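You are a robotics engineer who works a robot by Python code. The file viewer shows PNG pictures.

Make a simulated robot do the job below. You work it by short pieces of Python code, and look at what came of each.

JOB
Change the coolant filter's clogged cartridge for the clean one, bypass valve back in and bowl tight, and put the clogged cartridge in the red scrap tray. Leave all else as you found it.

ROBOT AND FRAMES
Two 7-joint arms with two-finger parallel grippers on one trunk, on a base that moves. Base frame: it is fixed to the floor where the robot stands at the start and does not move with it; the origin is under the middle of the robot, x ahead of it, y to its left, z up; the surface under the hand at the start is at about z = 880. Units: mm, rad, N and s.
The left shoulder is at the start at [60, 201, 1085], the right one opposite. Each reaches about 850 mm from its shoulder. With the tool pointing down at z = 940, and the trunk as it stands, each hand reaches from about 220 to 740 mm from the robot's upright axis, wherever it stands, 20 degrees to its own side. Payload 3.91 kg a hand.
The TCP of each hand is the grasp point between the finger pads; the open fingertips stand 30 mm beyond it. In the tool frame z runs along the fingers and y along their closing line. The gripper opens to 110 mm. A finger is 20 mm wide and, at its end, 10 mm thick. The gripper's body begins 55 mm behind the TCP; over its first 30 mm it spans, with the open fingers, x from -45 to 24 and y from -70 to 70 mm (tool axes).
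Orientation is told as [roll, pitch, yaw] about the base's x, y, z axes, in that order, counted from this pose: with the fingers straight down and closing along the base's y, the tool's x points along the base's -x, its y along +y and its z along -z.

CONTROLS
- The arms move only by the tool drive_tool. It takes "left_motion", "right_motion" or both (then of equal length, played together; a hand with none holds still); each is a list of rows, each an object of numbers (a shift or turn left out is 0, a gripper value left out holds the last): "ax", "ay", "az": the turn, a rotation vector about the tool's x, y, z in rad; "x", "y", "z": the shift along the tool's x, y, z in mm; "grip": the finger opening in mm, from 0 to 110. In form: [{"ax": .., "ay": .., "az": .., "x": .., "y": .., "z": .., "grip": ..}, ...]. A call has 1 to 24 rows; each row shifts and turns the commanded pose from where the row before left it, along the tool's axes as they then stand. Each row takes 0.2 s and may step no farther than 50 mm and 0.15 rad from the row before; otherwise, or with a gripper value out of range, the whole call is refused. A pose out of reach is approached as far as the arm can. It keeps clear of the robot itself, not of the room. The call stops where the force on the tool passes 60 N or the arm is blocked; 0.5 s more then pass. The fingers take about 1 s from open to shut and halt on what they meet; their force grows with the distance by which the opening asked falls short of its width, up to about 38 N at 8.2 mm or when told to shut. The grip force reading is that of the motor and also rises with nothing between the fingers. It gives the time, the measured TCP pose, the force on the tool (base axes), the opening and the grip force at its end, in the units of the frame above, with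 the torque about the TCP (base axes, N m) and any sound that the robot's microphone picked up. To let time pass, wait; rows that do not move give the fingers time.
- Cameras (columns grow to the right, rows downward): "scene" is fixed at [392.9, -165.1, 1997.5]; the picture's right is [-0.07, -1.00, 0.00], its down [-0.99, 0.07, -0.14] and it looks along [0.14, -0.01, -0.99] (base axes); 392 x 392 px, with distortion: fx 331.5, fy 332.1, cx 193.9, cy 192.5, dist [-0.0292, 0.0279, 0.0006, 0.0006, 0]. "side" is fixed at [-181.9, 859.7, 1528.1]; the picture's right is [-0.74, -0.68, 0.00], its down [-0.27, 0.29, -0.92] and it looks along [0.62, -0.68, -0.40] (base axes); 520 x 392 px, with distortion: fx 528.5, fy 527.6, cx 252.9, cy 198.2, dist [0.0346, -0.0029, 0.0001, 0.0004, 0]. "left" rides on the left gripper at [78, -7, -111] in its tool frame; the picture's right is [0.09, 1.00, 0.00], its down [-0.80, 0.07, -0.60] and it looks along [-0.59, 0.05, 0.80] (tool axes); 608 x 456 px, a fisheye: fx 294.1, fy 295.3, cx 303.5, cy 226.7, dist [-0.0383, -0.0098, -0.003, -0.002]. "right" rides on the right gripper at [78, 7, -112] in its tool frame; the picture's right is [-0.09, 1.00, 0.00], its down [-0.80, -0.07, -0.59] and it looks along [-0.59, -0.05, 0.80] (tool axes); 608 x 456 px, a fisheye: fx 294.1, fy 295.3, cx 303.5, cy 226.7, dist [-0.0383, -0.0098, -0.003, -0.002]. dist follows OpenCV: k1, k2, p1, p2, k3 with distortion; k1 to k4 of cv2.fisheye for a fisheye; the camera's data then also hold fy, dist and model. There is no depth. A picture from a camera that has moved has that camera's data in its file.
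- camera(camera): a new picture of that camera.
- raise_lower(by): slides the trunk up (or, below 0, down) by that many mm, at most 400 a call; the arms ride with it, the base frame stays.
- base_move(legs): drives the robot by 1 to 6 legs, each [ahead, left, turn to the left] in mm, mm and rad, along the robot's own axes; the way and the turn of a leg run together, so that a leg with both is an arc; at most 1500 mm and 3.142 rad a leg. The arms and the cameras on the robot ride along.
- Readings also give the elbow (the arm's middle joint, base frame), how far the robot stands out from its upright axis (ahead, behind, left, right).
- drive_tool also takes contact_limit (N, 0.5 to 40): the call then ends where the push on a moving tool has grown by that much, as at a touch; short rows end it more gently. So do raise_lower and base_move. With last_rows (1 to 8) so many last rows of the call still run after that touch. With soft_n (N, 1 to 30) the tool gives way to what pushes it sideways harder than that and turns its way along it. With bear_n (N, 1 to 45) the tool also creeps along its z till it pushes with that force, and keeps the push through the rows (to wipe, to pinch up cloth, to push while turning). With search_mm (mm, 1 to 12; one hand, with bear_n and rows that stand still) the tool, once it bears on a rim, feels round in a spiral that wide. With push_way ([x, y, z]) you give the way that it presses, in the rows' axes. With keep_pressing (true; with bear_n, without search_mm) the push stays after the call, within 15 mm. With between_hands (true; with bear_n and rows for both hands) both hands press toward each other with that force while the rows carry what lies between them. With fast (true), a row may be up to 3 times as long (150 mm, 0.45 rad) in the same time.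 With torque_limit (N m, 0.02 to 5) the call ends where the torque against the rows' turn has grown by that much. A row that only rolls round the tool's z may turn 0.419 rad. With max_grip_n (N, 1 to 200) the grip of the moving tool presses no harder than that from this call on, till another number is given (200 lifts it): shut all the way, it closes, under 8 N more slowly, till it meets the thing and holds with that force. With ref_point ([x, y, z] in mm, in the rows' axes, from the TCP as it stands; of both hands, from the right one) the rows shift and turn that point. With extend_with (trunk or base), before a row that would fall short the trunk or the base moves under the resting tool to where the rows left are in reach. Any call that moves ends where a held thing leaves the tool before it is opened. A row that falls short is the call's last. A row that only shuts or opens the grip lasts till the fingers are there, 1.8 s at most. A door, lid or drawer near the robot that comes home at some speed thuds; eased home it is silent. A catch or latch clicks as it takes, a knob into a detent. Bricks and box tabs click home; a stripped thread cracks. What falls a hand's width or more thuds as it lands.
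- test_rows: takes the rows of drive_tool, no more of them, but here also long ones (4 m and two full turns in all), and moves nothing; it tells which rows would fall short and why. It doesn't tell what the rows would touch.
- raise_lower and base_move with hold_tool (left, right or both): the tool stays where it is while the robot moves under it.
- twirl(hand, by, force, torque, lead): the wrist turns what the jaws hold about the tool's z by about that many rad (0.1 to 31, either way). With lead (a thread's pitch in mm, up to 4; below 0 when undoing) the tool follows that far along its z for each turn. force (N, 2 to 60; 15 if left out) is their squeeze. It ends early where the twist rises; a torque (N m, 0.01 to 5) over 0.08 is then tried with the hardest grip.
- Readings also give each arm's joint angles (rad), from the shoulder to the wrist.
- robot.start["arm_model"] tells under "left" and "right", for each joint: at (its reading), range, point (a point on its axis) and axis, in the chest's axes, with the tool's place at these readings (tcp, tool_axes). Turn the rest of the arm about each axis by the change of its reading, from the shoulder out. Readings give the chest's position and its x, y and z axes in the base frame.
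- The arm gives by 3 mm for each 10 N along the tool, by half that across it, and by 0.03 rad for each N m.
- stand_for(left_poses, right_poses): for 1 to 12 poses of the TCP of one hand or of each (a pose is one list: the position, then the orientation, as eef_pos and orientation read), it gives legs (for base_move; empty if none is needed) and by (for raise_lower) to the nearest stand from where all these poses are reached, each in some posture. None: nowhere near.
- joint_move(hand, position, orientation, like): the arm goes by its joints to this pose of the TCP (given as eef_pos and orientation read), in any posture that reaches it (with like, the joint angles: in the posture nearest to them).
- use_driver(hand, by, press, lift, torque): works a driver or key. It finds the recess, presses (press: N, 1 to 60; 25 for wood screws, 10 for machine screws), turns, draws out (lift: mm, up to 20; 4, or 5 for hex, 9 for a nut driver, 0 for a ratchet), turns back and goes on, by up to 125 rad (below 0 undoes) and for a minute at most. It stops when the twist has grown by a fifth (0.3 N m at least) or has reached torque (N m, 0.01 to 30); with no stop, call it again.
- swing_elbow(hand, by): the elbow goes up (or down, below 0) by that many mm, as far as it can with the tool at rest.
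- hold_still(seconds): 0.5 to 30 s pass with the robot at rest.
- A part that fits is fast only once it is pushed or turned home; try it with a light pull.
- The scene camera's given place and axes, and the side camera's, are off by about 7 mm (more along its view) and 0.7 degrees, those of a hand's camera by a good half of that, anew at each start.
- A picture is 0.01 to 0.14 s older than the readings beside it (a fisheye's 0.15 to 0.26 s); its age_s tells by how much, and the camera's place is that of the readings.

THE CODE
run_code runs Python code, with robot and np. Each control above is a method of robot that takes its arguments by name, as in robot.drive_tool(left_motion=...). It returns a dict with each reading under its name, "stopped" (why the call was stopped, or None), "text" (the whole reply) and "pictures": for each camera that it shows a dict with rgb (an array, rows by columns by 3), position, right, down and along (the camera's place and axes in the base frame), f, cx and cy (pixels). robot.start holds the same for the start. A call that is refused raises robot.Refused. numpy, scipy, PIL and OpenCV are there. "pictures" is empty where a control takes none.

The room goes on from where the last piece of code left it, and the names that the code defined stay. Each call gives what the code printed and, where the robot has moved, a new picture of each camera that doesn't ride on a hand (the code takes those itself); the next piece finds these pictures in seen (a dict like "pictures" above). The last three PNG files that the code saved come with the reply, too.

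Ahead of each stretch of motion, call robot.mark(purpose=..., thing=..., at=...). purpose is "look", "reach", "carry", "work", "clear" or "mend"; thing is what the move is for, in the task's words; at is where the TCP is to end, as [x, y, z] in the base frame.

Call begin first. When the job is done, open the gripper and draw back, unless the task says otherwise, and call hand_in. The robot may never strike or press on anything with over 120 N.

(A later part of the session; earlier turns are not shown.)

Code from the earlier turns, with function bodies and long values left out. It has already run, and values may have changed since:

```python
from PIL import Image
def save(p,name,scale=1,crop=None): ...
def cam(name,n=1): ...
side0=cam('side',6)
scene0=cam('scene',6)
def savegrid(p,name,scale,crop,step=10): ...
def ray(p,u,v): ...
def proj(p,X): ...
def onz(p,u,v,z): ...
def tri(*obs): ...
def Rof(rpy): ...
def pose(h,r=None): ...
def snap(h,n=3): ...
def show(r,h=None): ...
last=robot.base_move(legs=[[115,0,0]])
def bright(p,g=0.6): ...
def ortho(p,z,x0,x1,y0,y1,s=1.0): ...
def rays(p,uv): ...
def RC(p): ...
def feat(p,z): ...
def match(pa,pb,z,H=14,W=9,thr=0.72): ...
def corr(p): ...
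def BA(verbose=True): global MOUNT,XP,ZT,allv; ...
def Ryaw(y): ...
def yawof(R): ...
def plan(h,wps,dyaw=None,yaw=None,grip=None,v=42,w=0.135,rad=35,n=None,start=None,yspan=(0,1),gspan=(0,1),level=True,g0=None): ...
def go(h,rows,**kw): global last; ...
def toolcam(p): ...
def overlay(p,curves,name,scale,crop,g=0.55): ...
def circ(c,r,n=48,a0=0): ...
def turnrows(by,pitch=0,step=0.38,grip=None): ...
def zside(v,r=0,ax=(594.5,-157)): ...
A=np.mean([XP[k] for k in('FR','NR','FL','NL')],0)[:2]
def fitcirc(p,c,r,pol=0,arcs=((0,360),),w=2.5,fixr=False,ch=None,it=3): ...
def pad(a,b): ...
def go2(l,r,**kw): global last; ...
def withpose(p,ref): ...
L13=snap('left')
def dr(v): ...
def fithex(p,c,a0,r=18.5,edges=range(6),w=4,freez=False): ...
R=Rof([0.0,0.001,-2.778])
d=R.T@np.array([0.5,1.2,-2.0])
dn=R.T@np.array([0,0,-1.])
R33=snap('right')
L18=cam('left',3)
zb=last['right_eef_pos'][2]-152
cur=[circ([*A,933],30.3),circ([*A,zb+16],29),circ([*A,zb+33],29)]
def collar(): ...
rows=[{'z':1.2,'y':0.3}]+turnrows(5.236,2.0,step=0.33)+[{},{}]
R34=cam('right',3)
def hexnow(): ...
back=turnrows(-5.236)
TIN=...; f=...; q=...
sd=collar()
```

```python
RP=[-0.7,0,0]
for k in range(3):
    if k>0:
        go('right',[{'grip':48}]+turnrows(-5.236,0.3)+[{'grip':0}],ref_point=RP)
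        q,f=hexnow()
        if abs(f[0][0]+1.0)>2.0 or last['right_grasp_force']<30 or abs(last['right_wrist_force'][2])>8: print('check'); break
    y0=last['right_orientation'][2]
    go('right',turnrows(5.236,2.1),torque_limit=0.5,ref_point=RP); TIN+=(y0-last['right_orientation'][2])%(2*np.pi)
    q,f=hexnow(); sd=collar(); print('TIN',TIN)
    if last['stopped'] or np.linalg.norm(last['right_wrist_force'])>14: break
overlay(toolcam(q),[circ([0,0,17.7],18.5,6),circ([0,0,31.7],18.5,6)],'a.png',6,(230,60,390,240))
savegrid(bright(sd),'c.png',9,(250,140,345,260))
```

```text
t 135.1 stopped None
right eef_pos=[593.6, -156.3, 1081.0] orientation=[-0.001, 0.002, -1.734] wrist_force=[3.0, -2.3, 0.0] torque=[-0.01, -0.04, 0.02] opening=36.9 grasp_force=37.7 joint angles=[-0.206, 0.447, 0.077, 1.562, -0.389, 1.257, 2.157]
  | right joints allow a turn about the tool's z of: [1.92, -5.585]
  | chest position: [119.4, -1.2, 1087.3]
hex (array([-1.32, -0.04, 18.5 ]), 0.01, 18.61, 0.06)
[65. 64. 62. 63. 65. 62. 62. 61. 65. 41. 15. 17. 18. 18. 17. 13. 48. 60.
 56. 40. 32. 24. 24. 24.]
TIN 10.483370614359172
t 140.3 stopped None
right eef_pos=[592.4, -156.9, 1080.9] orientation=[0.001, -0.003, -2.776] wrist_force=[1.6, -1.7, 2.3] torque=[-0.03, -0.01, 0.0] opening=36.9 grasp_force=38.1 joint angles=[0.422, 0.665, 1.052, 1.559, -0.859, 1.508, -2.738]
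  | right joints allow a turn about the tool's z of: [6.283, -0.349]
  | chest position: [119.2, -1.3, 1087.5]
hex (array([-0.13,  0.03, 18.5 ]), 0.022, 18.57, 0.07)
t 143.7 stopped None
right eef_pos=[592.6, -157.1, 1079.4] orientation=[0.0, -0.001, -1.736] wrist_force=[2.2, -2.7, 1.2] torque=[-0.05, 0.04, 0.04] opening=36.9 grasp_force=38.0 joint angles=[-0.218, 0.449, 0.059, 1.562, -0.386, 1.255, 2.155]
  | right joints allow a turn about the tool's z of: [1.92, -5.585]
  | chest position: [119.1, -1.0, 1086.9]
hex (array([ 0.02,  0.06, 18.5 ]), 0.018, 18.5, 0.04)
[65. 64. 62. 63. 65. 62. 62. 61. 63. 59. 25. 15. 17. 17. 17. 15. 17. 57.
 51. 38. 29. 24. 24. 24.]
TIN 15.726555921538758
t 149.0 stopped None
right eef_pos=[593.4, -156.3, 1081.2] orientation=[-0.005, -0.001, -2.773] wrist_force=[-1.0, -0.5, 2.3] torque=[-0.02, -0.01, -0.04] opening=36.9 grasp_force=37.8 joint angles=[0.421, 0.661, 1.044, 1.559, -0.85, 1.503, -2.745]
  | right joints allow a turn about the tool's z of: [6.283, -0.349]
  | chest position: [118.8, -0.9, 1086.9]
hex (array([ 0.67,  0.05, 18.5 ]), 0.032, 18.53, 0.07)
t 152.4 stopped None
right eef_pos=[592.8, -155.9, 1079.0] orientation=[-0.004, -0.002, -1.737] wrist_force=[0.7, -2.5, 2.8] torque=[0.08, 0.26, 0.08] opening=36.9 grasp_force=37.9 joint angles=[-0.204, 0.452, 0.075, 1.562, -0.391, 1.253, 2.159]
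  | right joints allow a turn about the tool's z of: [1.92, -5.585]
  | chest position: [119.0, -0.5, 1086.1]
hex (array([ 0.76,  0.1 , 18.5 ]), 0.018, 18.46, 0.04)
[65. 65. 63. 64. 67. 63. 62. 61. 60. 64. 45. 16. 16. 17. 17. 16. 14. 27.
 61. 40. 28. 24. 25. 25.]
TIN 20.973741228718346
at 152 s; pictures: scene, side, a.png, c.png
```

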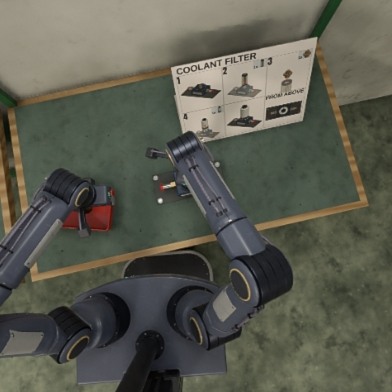

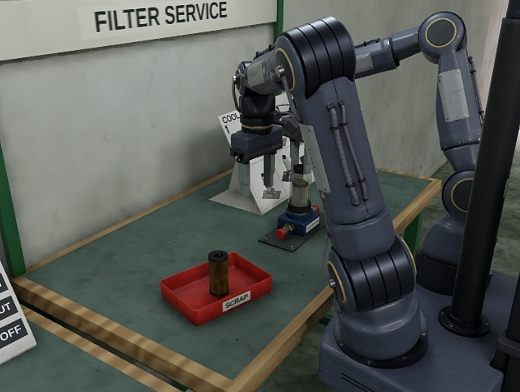

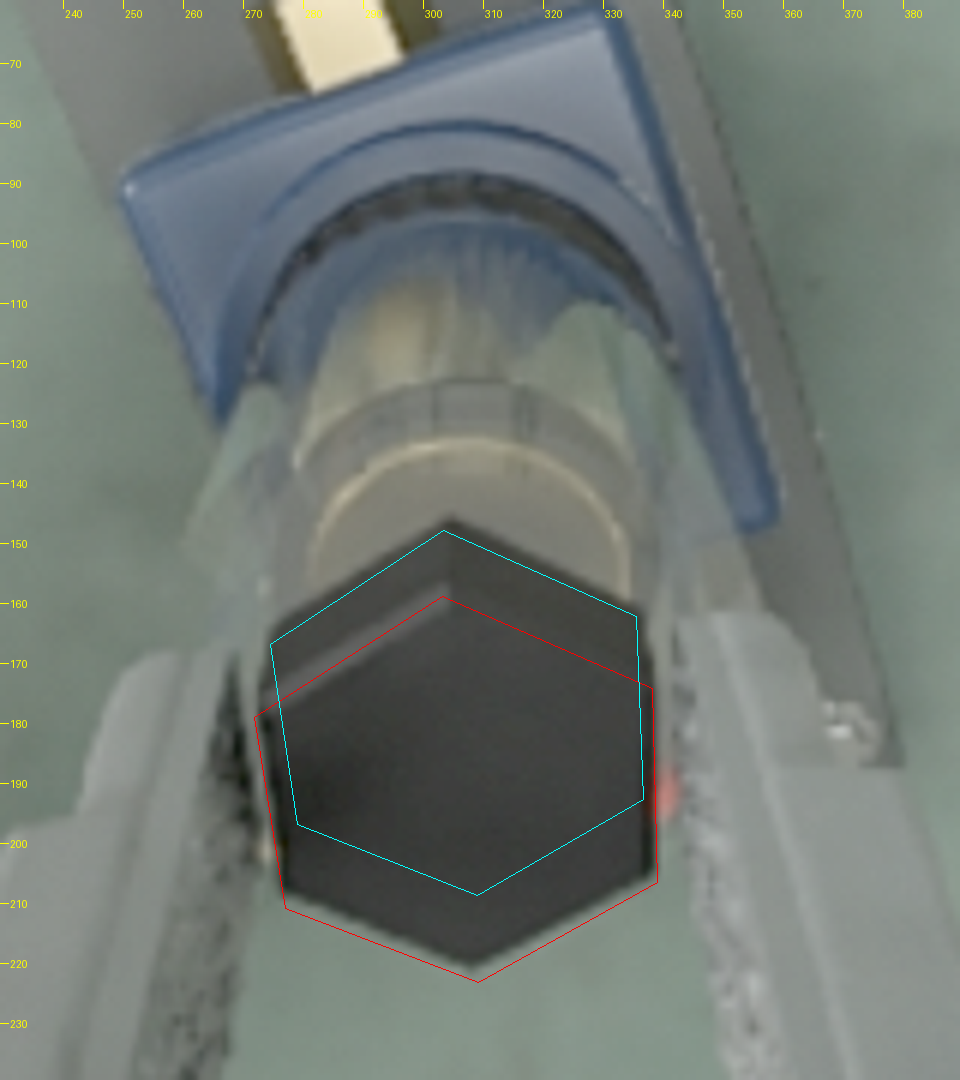

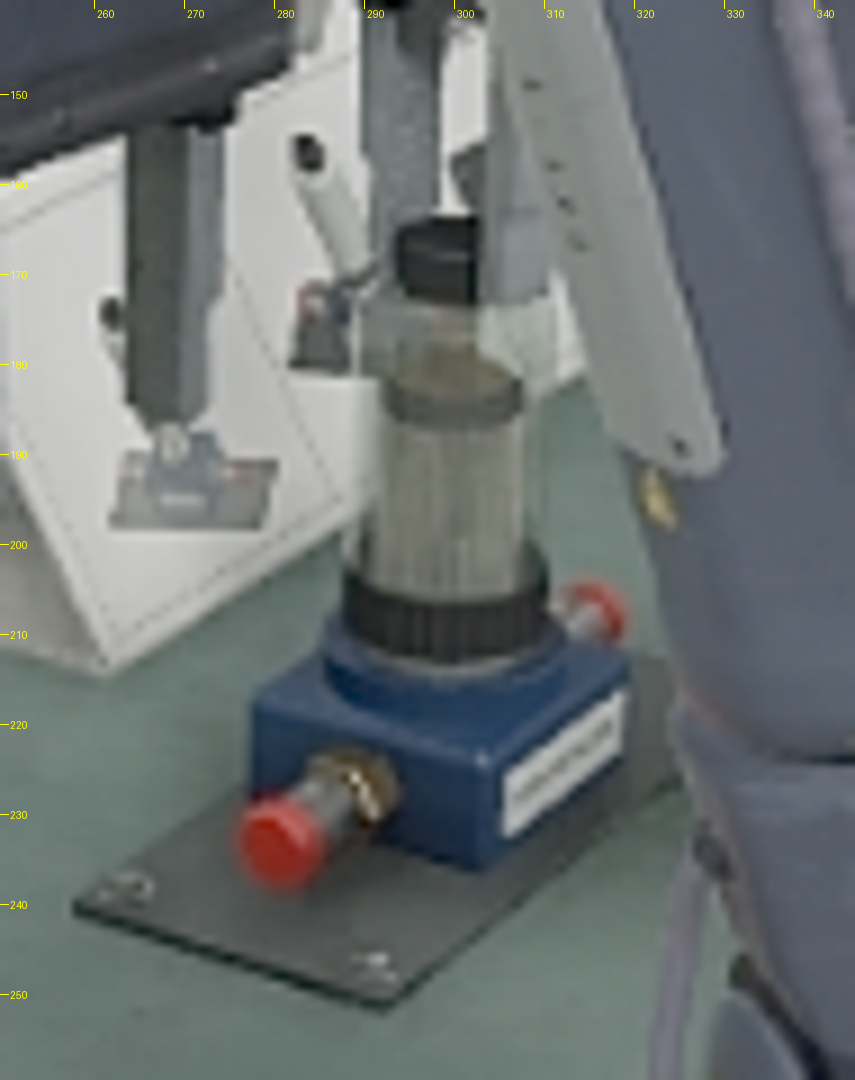

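```python
p,R=pose('right'); d=R.T@np.array([0.1,-0.3,-0.6])
back=turnrows(-5.236); back[0].update(dr(d))
go('right',[{'grip':48}]+back+[{'grip':0}])
q,f=hexnow(); a0=f[1]
y0=last['right_orientation'][2]
steps=[0.16]+[0.32]*8+[0.25,0.2]+[0.16]*13
rows=[{'az':s,'z':s*2.0/2/np.pi} for s in steps]; print(sum(steps))
go('right',rows,torque_limit=0.3); TIN+=(y0-last['right_orientation'][2])%(2*np.pi)
q,f=hexnow(); sd=collar(); print('TIN',TIN)
overlay(toolcam(q),[circ([0,0,17.7],18.5,6),circ([0,0,31.7],18.5,6)],'a.png',6,(230,60,390,240))
savegrid(bright(sd),'c.png',9,(250,140,345,260))
```

```text
t 157.6 stopped None
right eef_pos=[593.0, -157.2, 1077.2] orientation=[-0.001, 0.003, -2.775] wrist_force=[-1.0, -1.5, -0.2] torque=[0.0, -0.05, 0.04] opening=36.9 grasp_force=38.3 joint angles=[0.429, 0.668, 1.054, 1.571, -0.864, 1.492, -2.735]
  | right joints allow a turn about the tool's z of: [6.283, -0.349]
  | chest position: [119.1, -0.8, 1086.2]
hex (array([-0.13, -0.03, 18.5 ]), 0.033, 18.64, 0.09)
5.25
t 161.6 stopped stopped in row 18 (right hand): the torque grew by the amount asked; the commanded pose is now the measured one
right eef_pos=[594.2, -156.4, 1076.0] orientation=[-0.001, -0.001, -0.54] wrist_force=[-0.3, 0.9, 0.1] torque=[0.0, 0.0, -0.39] opening=36.9 grasp_force=38.1 joint angles=[-0.07, 0.463, 0.26, 1.567, -0.473, 1.272, 1.026]
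  | right joints allow a turn about the tool's z of: [3.142, -4.363]
  | chest position: [119.0, -0.3, 1085.9]
  | stopped in row 18 (right hand): the torque grew by the amount asked; the commanded pose is now the measured one
hex (array([ 0.12, -0.02, 18.5 ]), 0.022, 18.6, 0.06)
[65. 64. 63. 64. 67. 64. 64. 62. 60. 62. 57. 24. 14. 16. 16. 16. 14. 15.
 48. 36. 26. 24. 24. 24.]
TIN 25.021926535897933
at 162 s; pictures: scene, side, a.png, c.png
```

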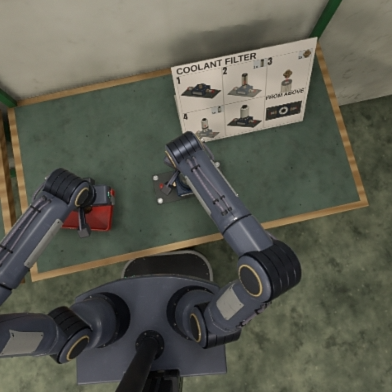

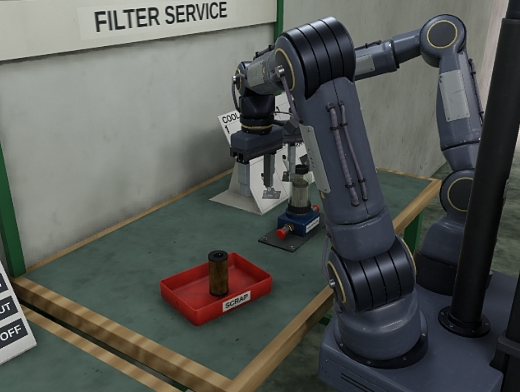

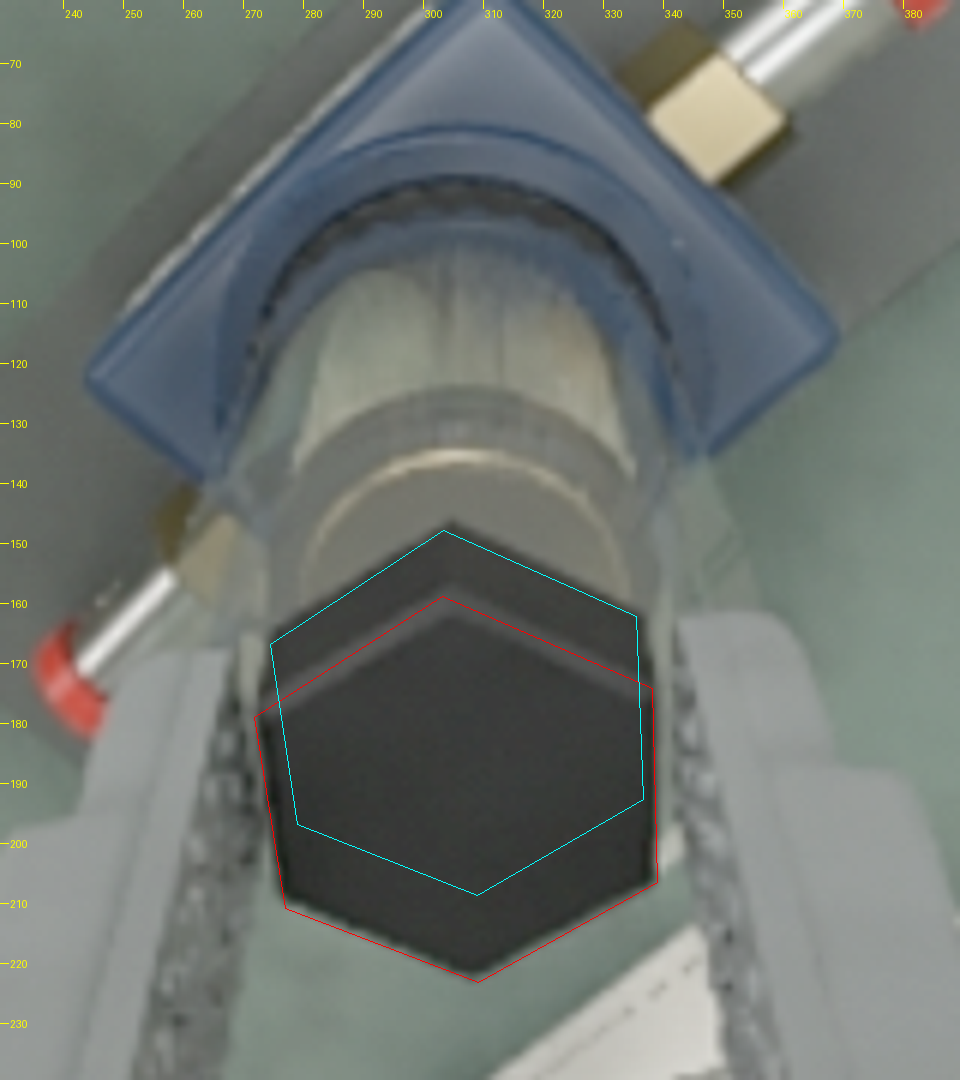

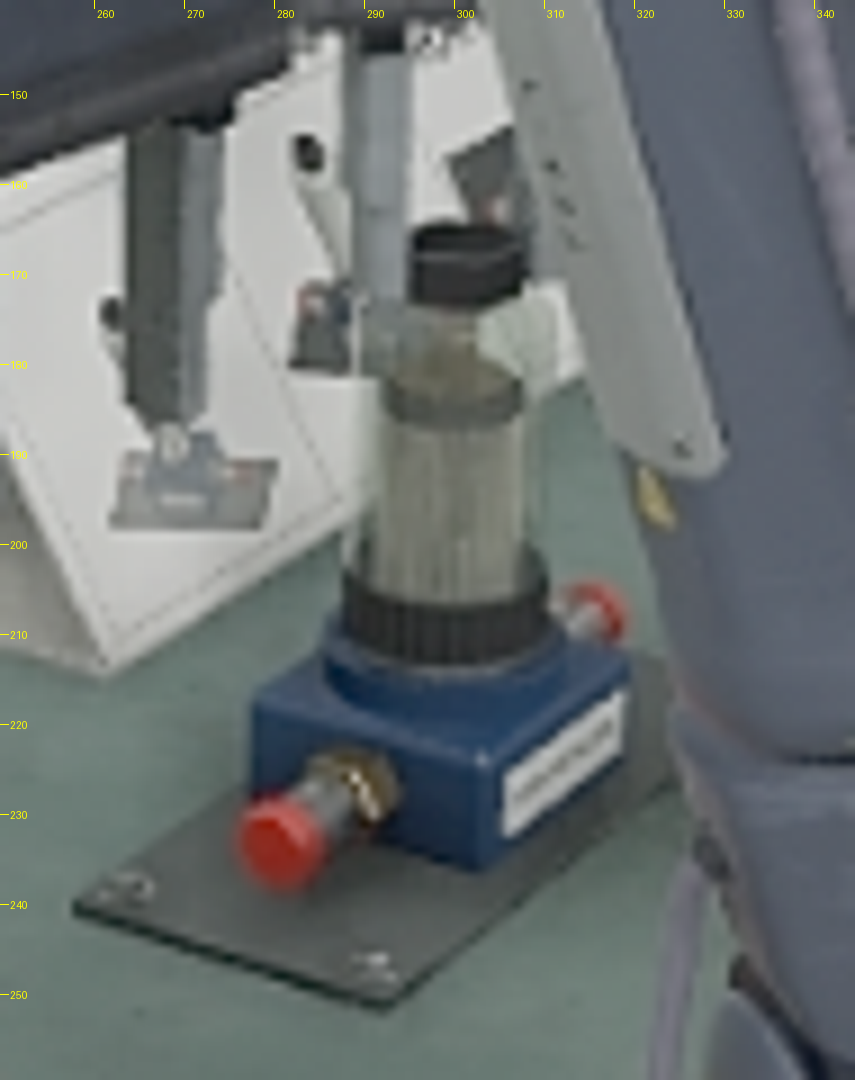

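```python
y0=last['right_orientation'][2]
go('right',[{'az':0.025}]*5+[{},{}],torque_limit=1.1); TIN+=(y0-last['right_orientation'][2])
q,f=hexnow(); sd=collar(); print('TIN',TIN)
```

```text
t 163.1 stopped None
right eef_pos=[594.2, -156.4, 1076.0] orientation=[-0.003, 0.001, -0.641] wrist_force=[-0.2, 0.0, 0.2] torque=[-0.01, -0.04, 0.38] opening=36.9 grasp_force=38.0 joint angles=[-0.086, 0.463, 0.237, 1.567, -0.463, 1.269, 1.122]
  | right joints allow a turn about the tool's z of: [2.094, -4.538]
  | chest position: [119.0, -0.4, 1086.0]
hex (array([ 0.09, -0.01, 18.5 ]), 0.024, 18.6, 0.04)
[65. 65. 63. 64. 67. 64. 64. 62. 61. 62. 57. 25. 16. 17. 17. 17. 16. 17.
 48. 36. 30. 24. 24. 24.]
TIN 25.122926535897932
at 163 s; pictures: scene, side
```

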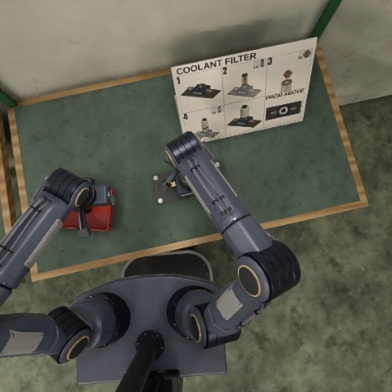

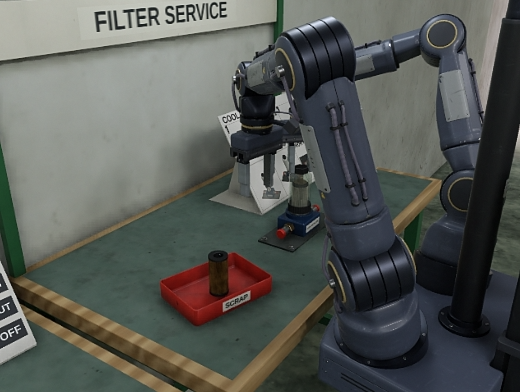

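```python
y0=last['right_orientation'][2]
go('right',[{'az':0.025}]*18,torque_limit=0.3); TIN+=(y0-last['right_orientation'][2])
q,f=hexnow(); sd=collar(); print('TIN',TIN)
```

```text
t 164.2 stopped stopped in row 4 (right hand): the torque grew by the amount asked; the commanded pose is now the measured one
right eef_pos=[594.3, -156.5, 1076.0] orientation=[-0.004, 0.003, -0.684] wrist_force=[-0.9, 1.1, -0.2] torque=[0.01, 0.02, -0.18] opening=36.9 grasp_force=37.6 joint angles=[-0.091, 0.461, 0.229, 1.567, -0.459, 1.269, 1.157]
  | right joints allow a turn about the tool's z of: [2.967, -4.538]
  | chest position: [119.1, -0.3, 1086.0]
  | stopped in row 4 (right hand): the torque grew by the amount asked; the commanded pose is now the measured one
hex (array([ 0.19, -0.02, 18.5 ]), 0.012, 18.6, 0.05)
[66. 65. 63. 64. 67. 64. 63. 62. 61. 62. 58. 25. 16. 17. 17. 17. 15. 16.
 47. 37. 26. 24. 24. 24.]
TIN 25.16592653589793
at 164 s; pictures: scene, side
```

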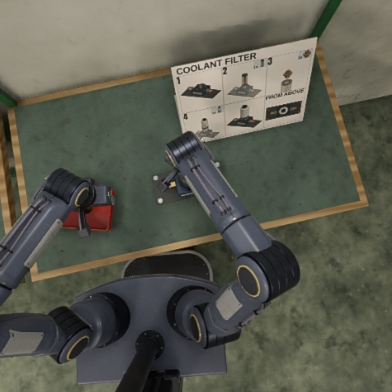

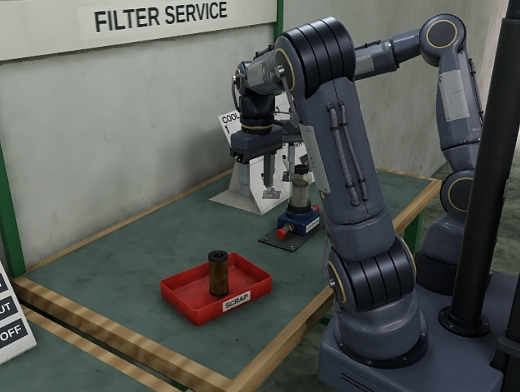

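```python
y0=last['right_orientation'][2]
La=cam('left',3)
go('right',[{'az':0.012}]*3+[{},{},{}],torque_limit=1.5); TIN+=(y0-last['right_orientation'][2])
q,f=hexnow(); sd=collar(); print('TIN',TIN)
```

```text
t 165.9 stopped None
right eef_pos=[594.3, -156.5, 1076.0] orientation=[-0.003, 0.002, -0.686] wrist_force=[-0.4, -0.2, 0.2] torque=[-0.02, -0.02, 0.81] opening=36.9 grasp_force=38.3 joint angles=[-0.091, 0.463, 0.227, 1.566, -0.457, 1.269, 1.161]
  | right joints allow a turn about the tool's z of: [1.92, -4.538]
  | chest position: [119.0, -0.4, 1086.0]
hex (array([ 0.15,  0.01, 18.5 ]), 0.014, 18.57, 0.04)
[65. 64. 63. 64. 67. 64. 63. 62. 60. 62. 58. 25. 15. 16. 17. 16. 15. 15.
 47. 37. 26. 24. 24. 24.]
TIN 25.16792653589793
at 166 s; pictures: scene, side
```

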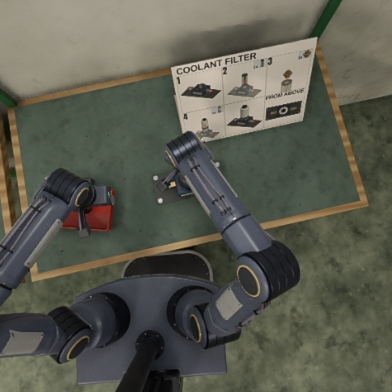

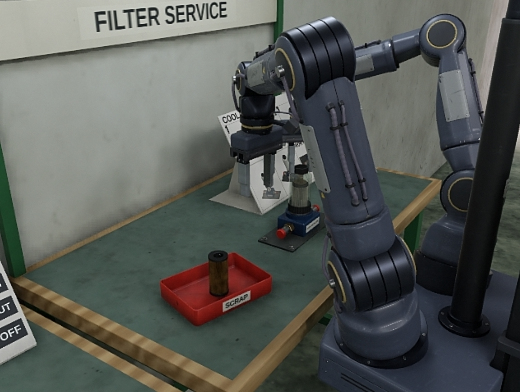

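```python
robot.mark(purpose='clear',thing='filter bowl',at=[490,-290,1165])
go('right',[{'grip':56}])
p,R=pose('right')
go('right',plan('right',[[p[0],p[1],1140],[490,-290,1165]],dyaw=0,grip=90,v=34,rad=25))
Rf=cam('right',3); Lf=cam('left',3); sd=collar(); sc=cam('scene',4)
save(Lf,'l.png',2)
a=Image.fromarray(np.hstack([bright(side0)['rgb'][140:340,110:345],bright(sd)['rgb'][140:340,110:345]])); a.resize((a.width*3,a.height*3),Image.BICUBIC).save('a.png')
a=Image.fromarray(np.hstack([scene0['rgb'][20:260,20:340],sc['rgb'][20:260,20:340]])); a.resize((a.width*2,a.height*2),Image.BICUBIC).save('b.png')
```

```text
t 166.7 stopped None
right eef_pos=[594.6, -156.0, 1076.3] orientation=[-0.003, 0.002, -0.709] wrist_force=[-0.2, 0.1, -0.1] torque=[0.0, 0.01, 0.0] opening=56.2 grasp_force=0.1 joint angles=[-0.094, 0.463, 0.223, 1.564, -0.456, 1.271, 1.182]
  | right joints allow a turn about the tool's z of: [1.92, -4.538]
  | chest position: [119.1, -0.3, 1086.0]
t 169.1 stopped None
right eef_pos=[487.9, -289.5, 1165.2] orientation=[0.005, -0.002, -0.711] wrist_force=[-0.5, 0.0, -0.5] torque=[0.0, -0.02, 0.0] opening=89.9 grasp_force=0.0 joint angles=[0.084, -0.002, 0.127, 1.702, -0.351, 1.459, 0.798]
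  | right joints allow a turn about the tool's z of: [2.094, -3.665]
  | chest position: [118.5, -0.6, 1086.0]
[66. 65. 63. 64. 67. 64. 64. 62. 61. 62. 59. 25. 15. 17. 16. 16. 15. 16.
 49. 41. 34. 24. 24. 24.]
at 169 s; pictures: scene, side, l.png, a.png, b.png
```

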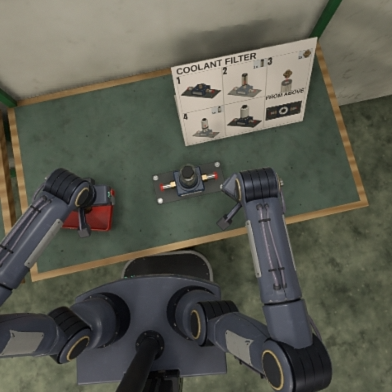

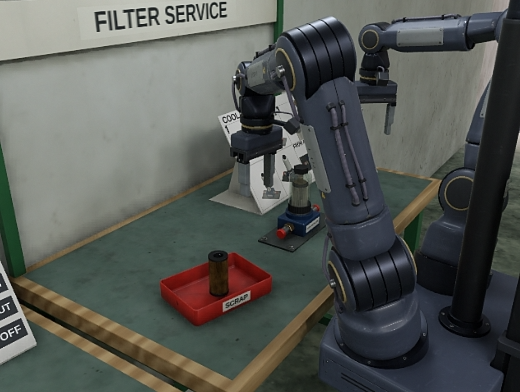

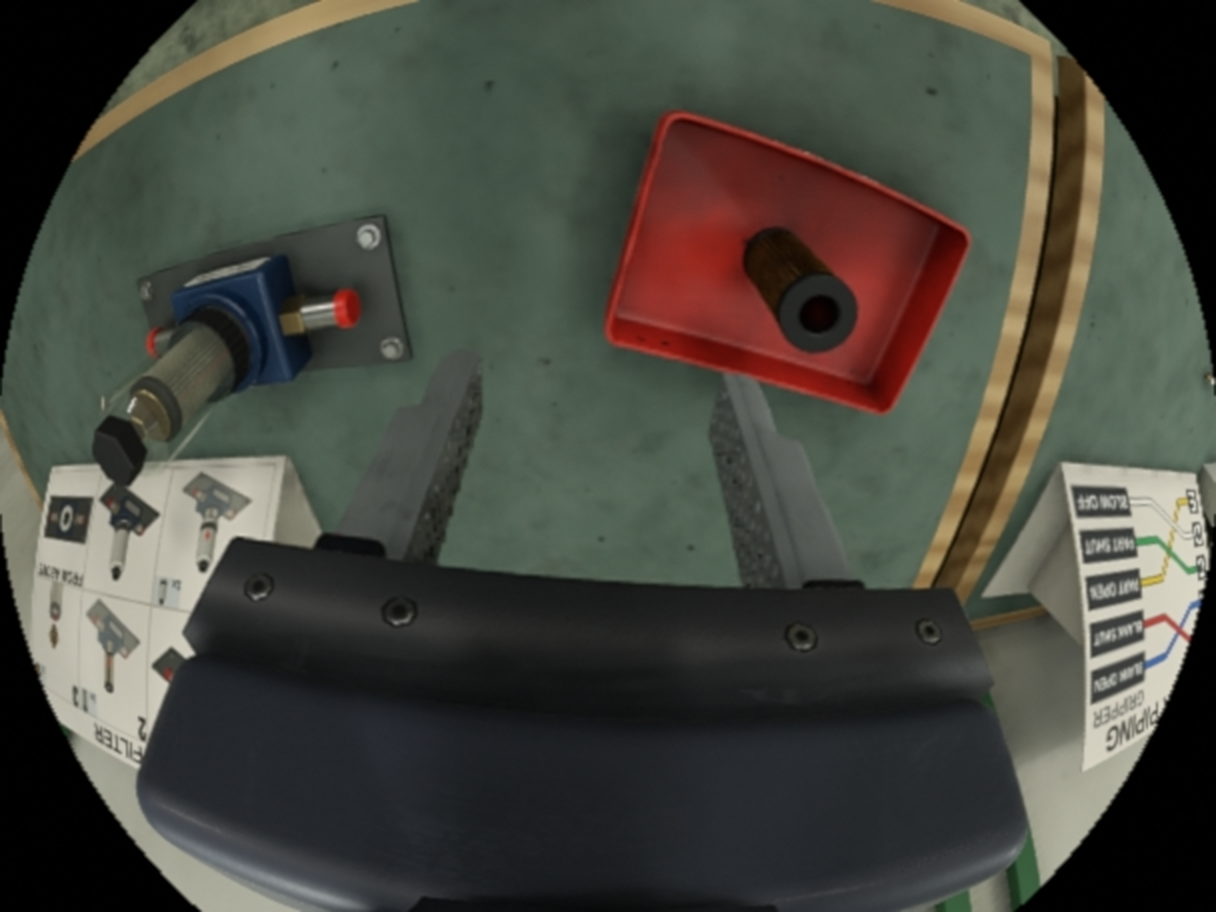

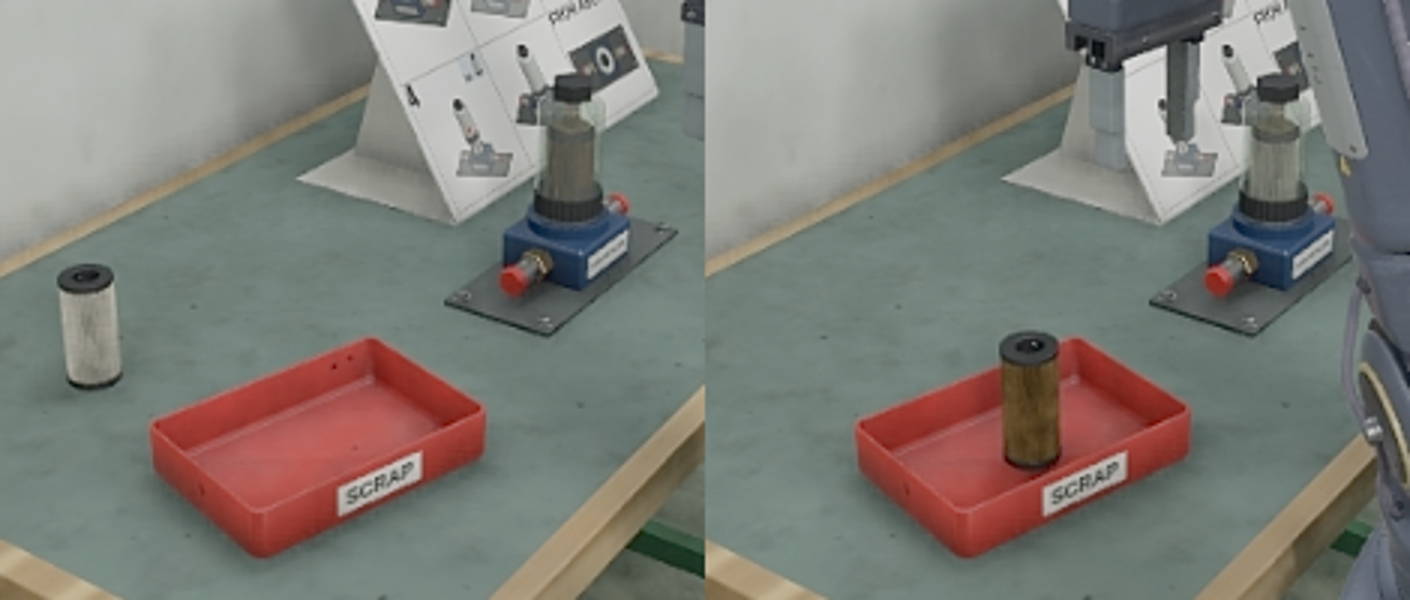

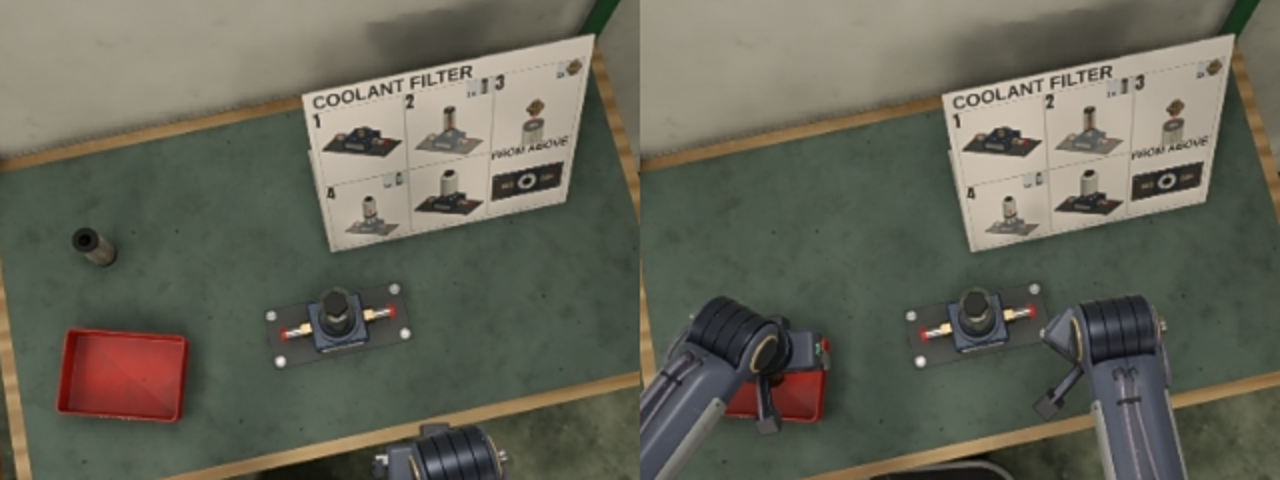

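Request:
hand_in()

```text
Handed in.
```

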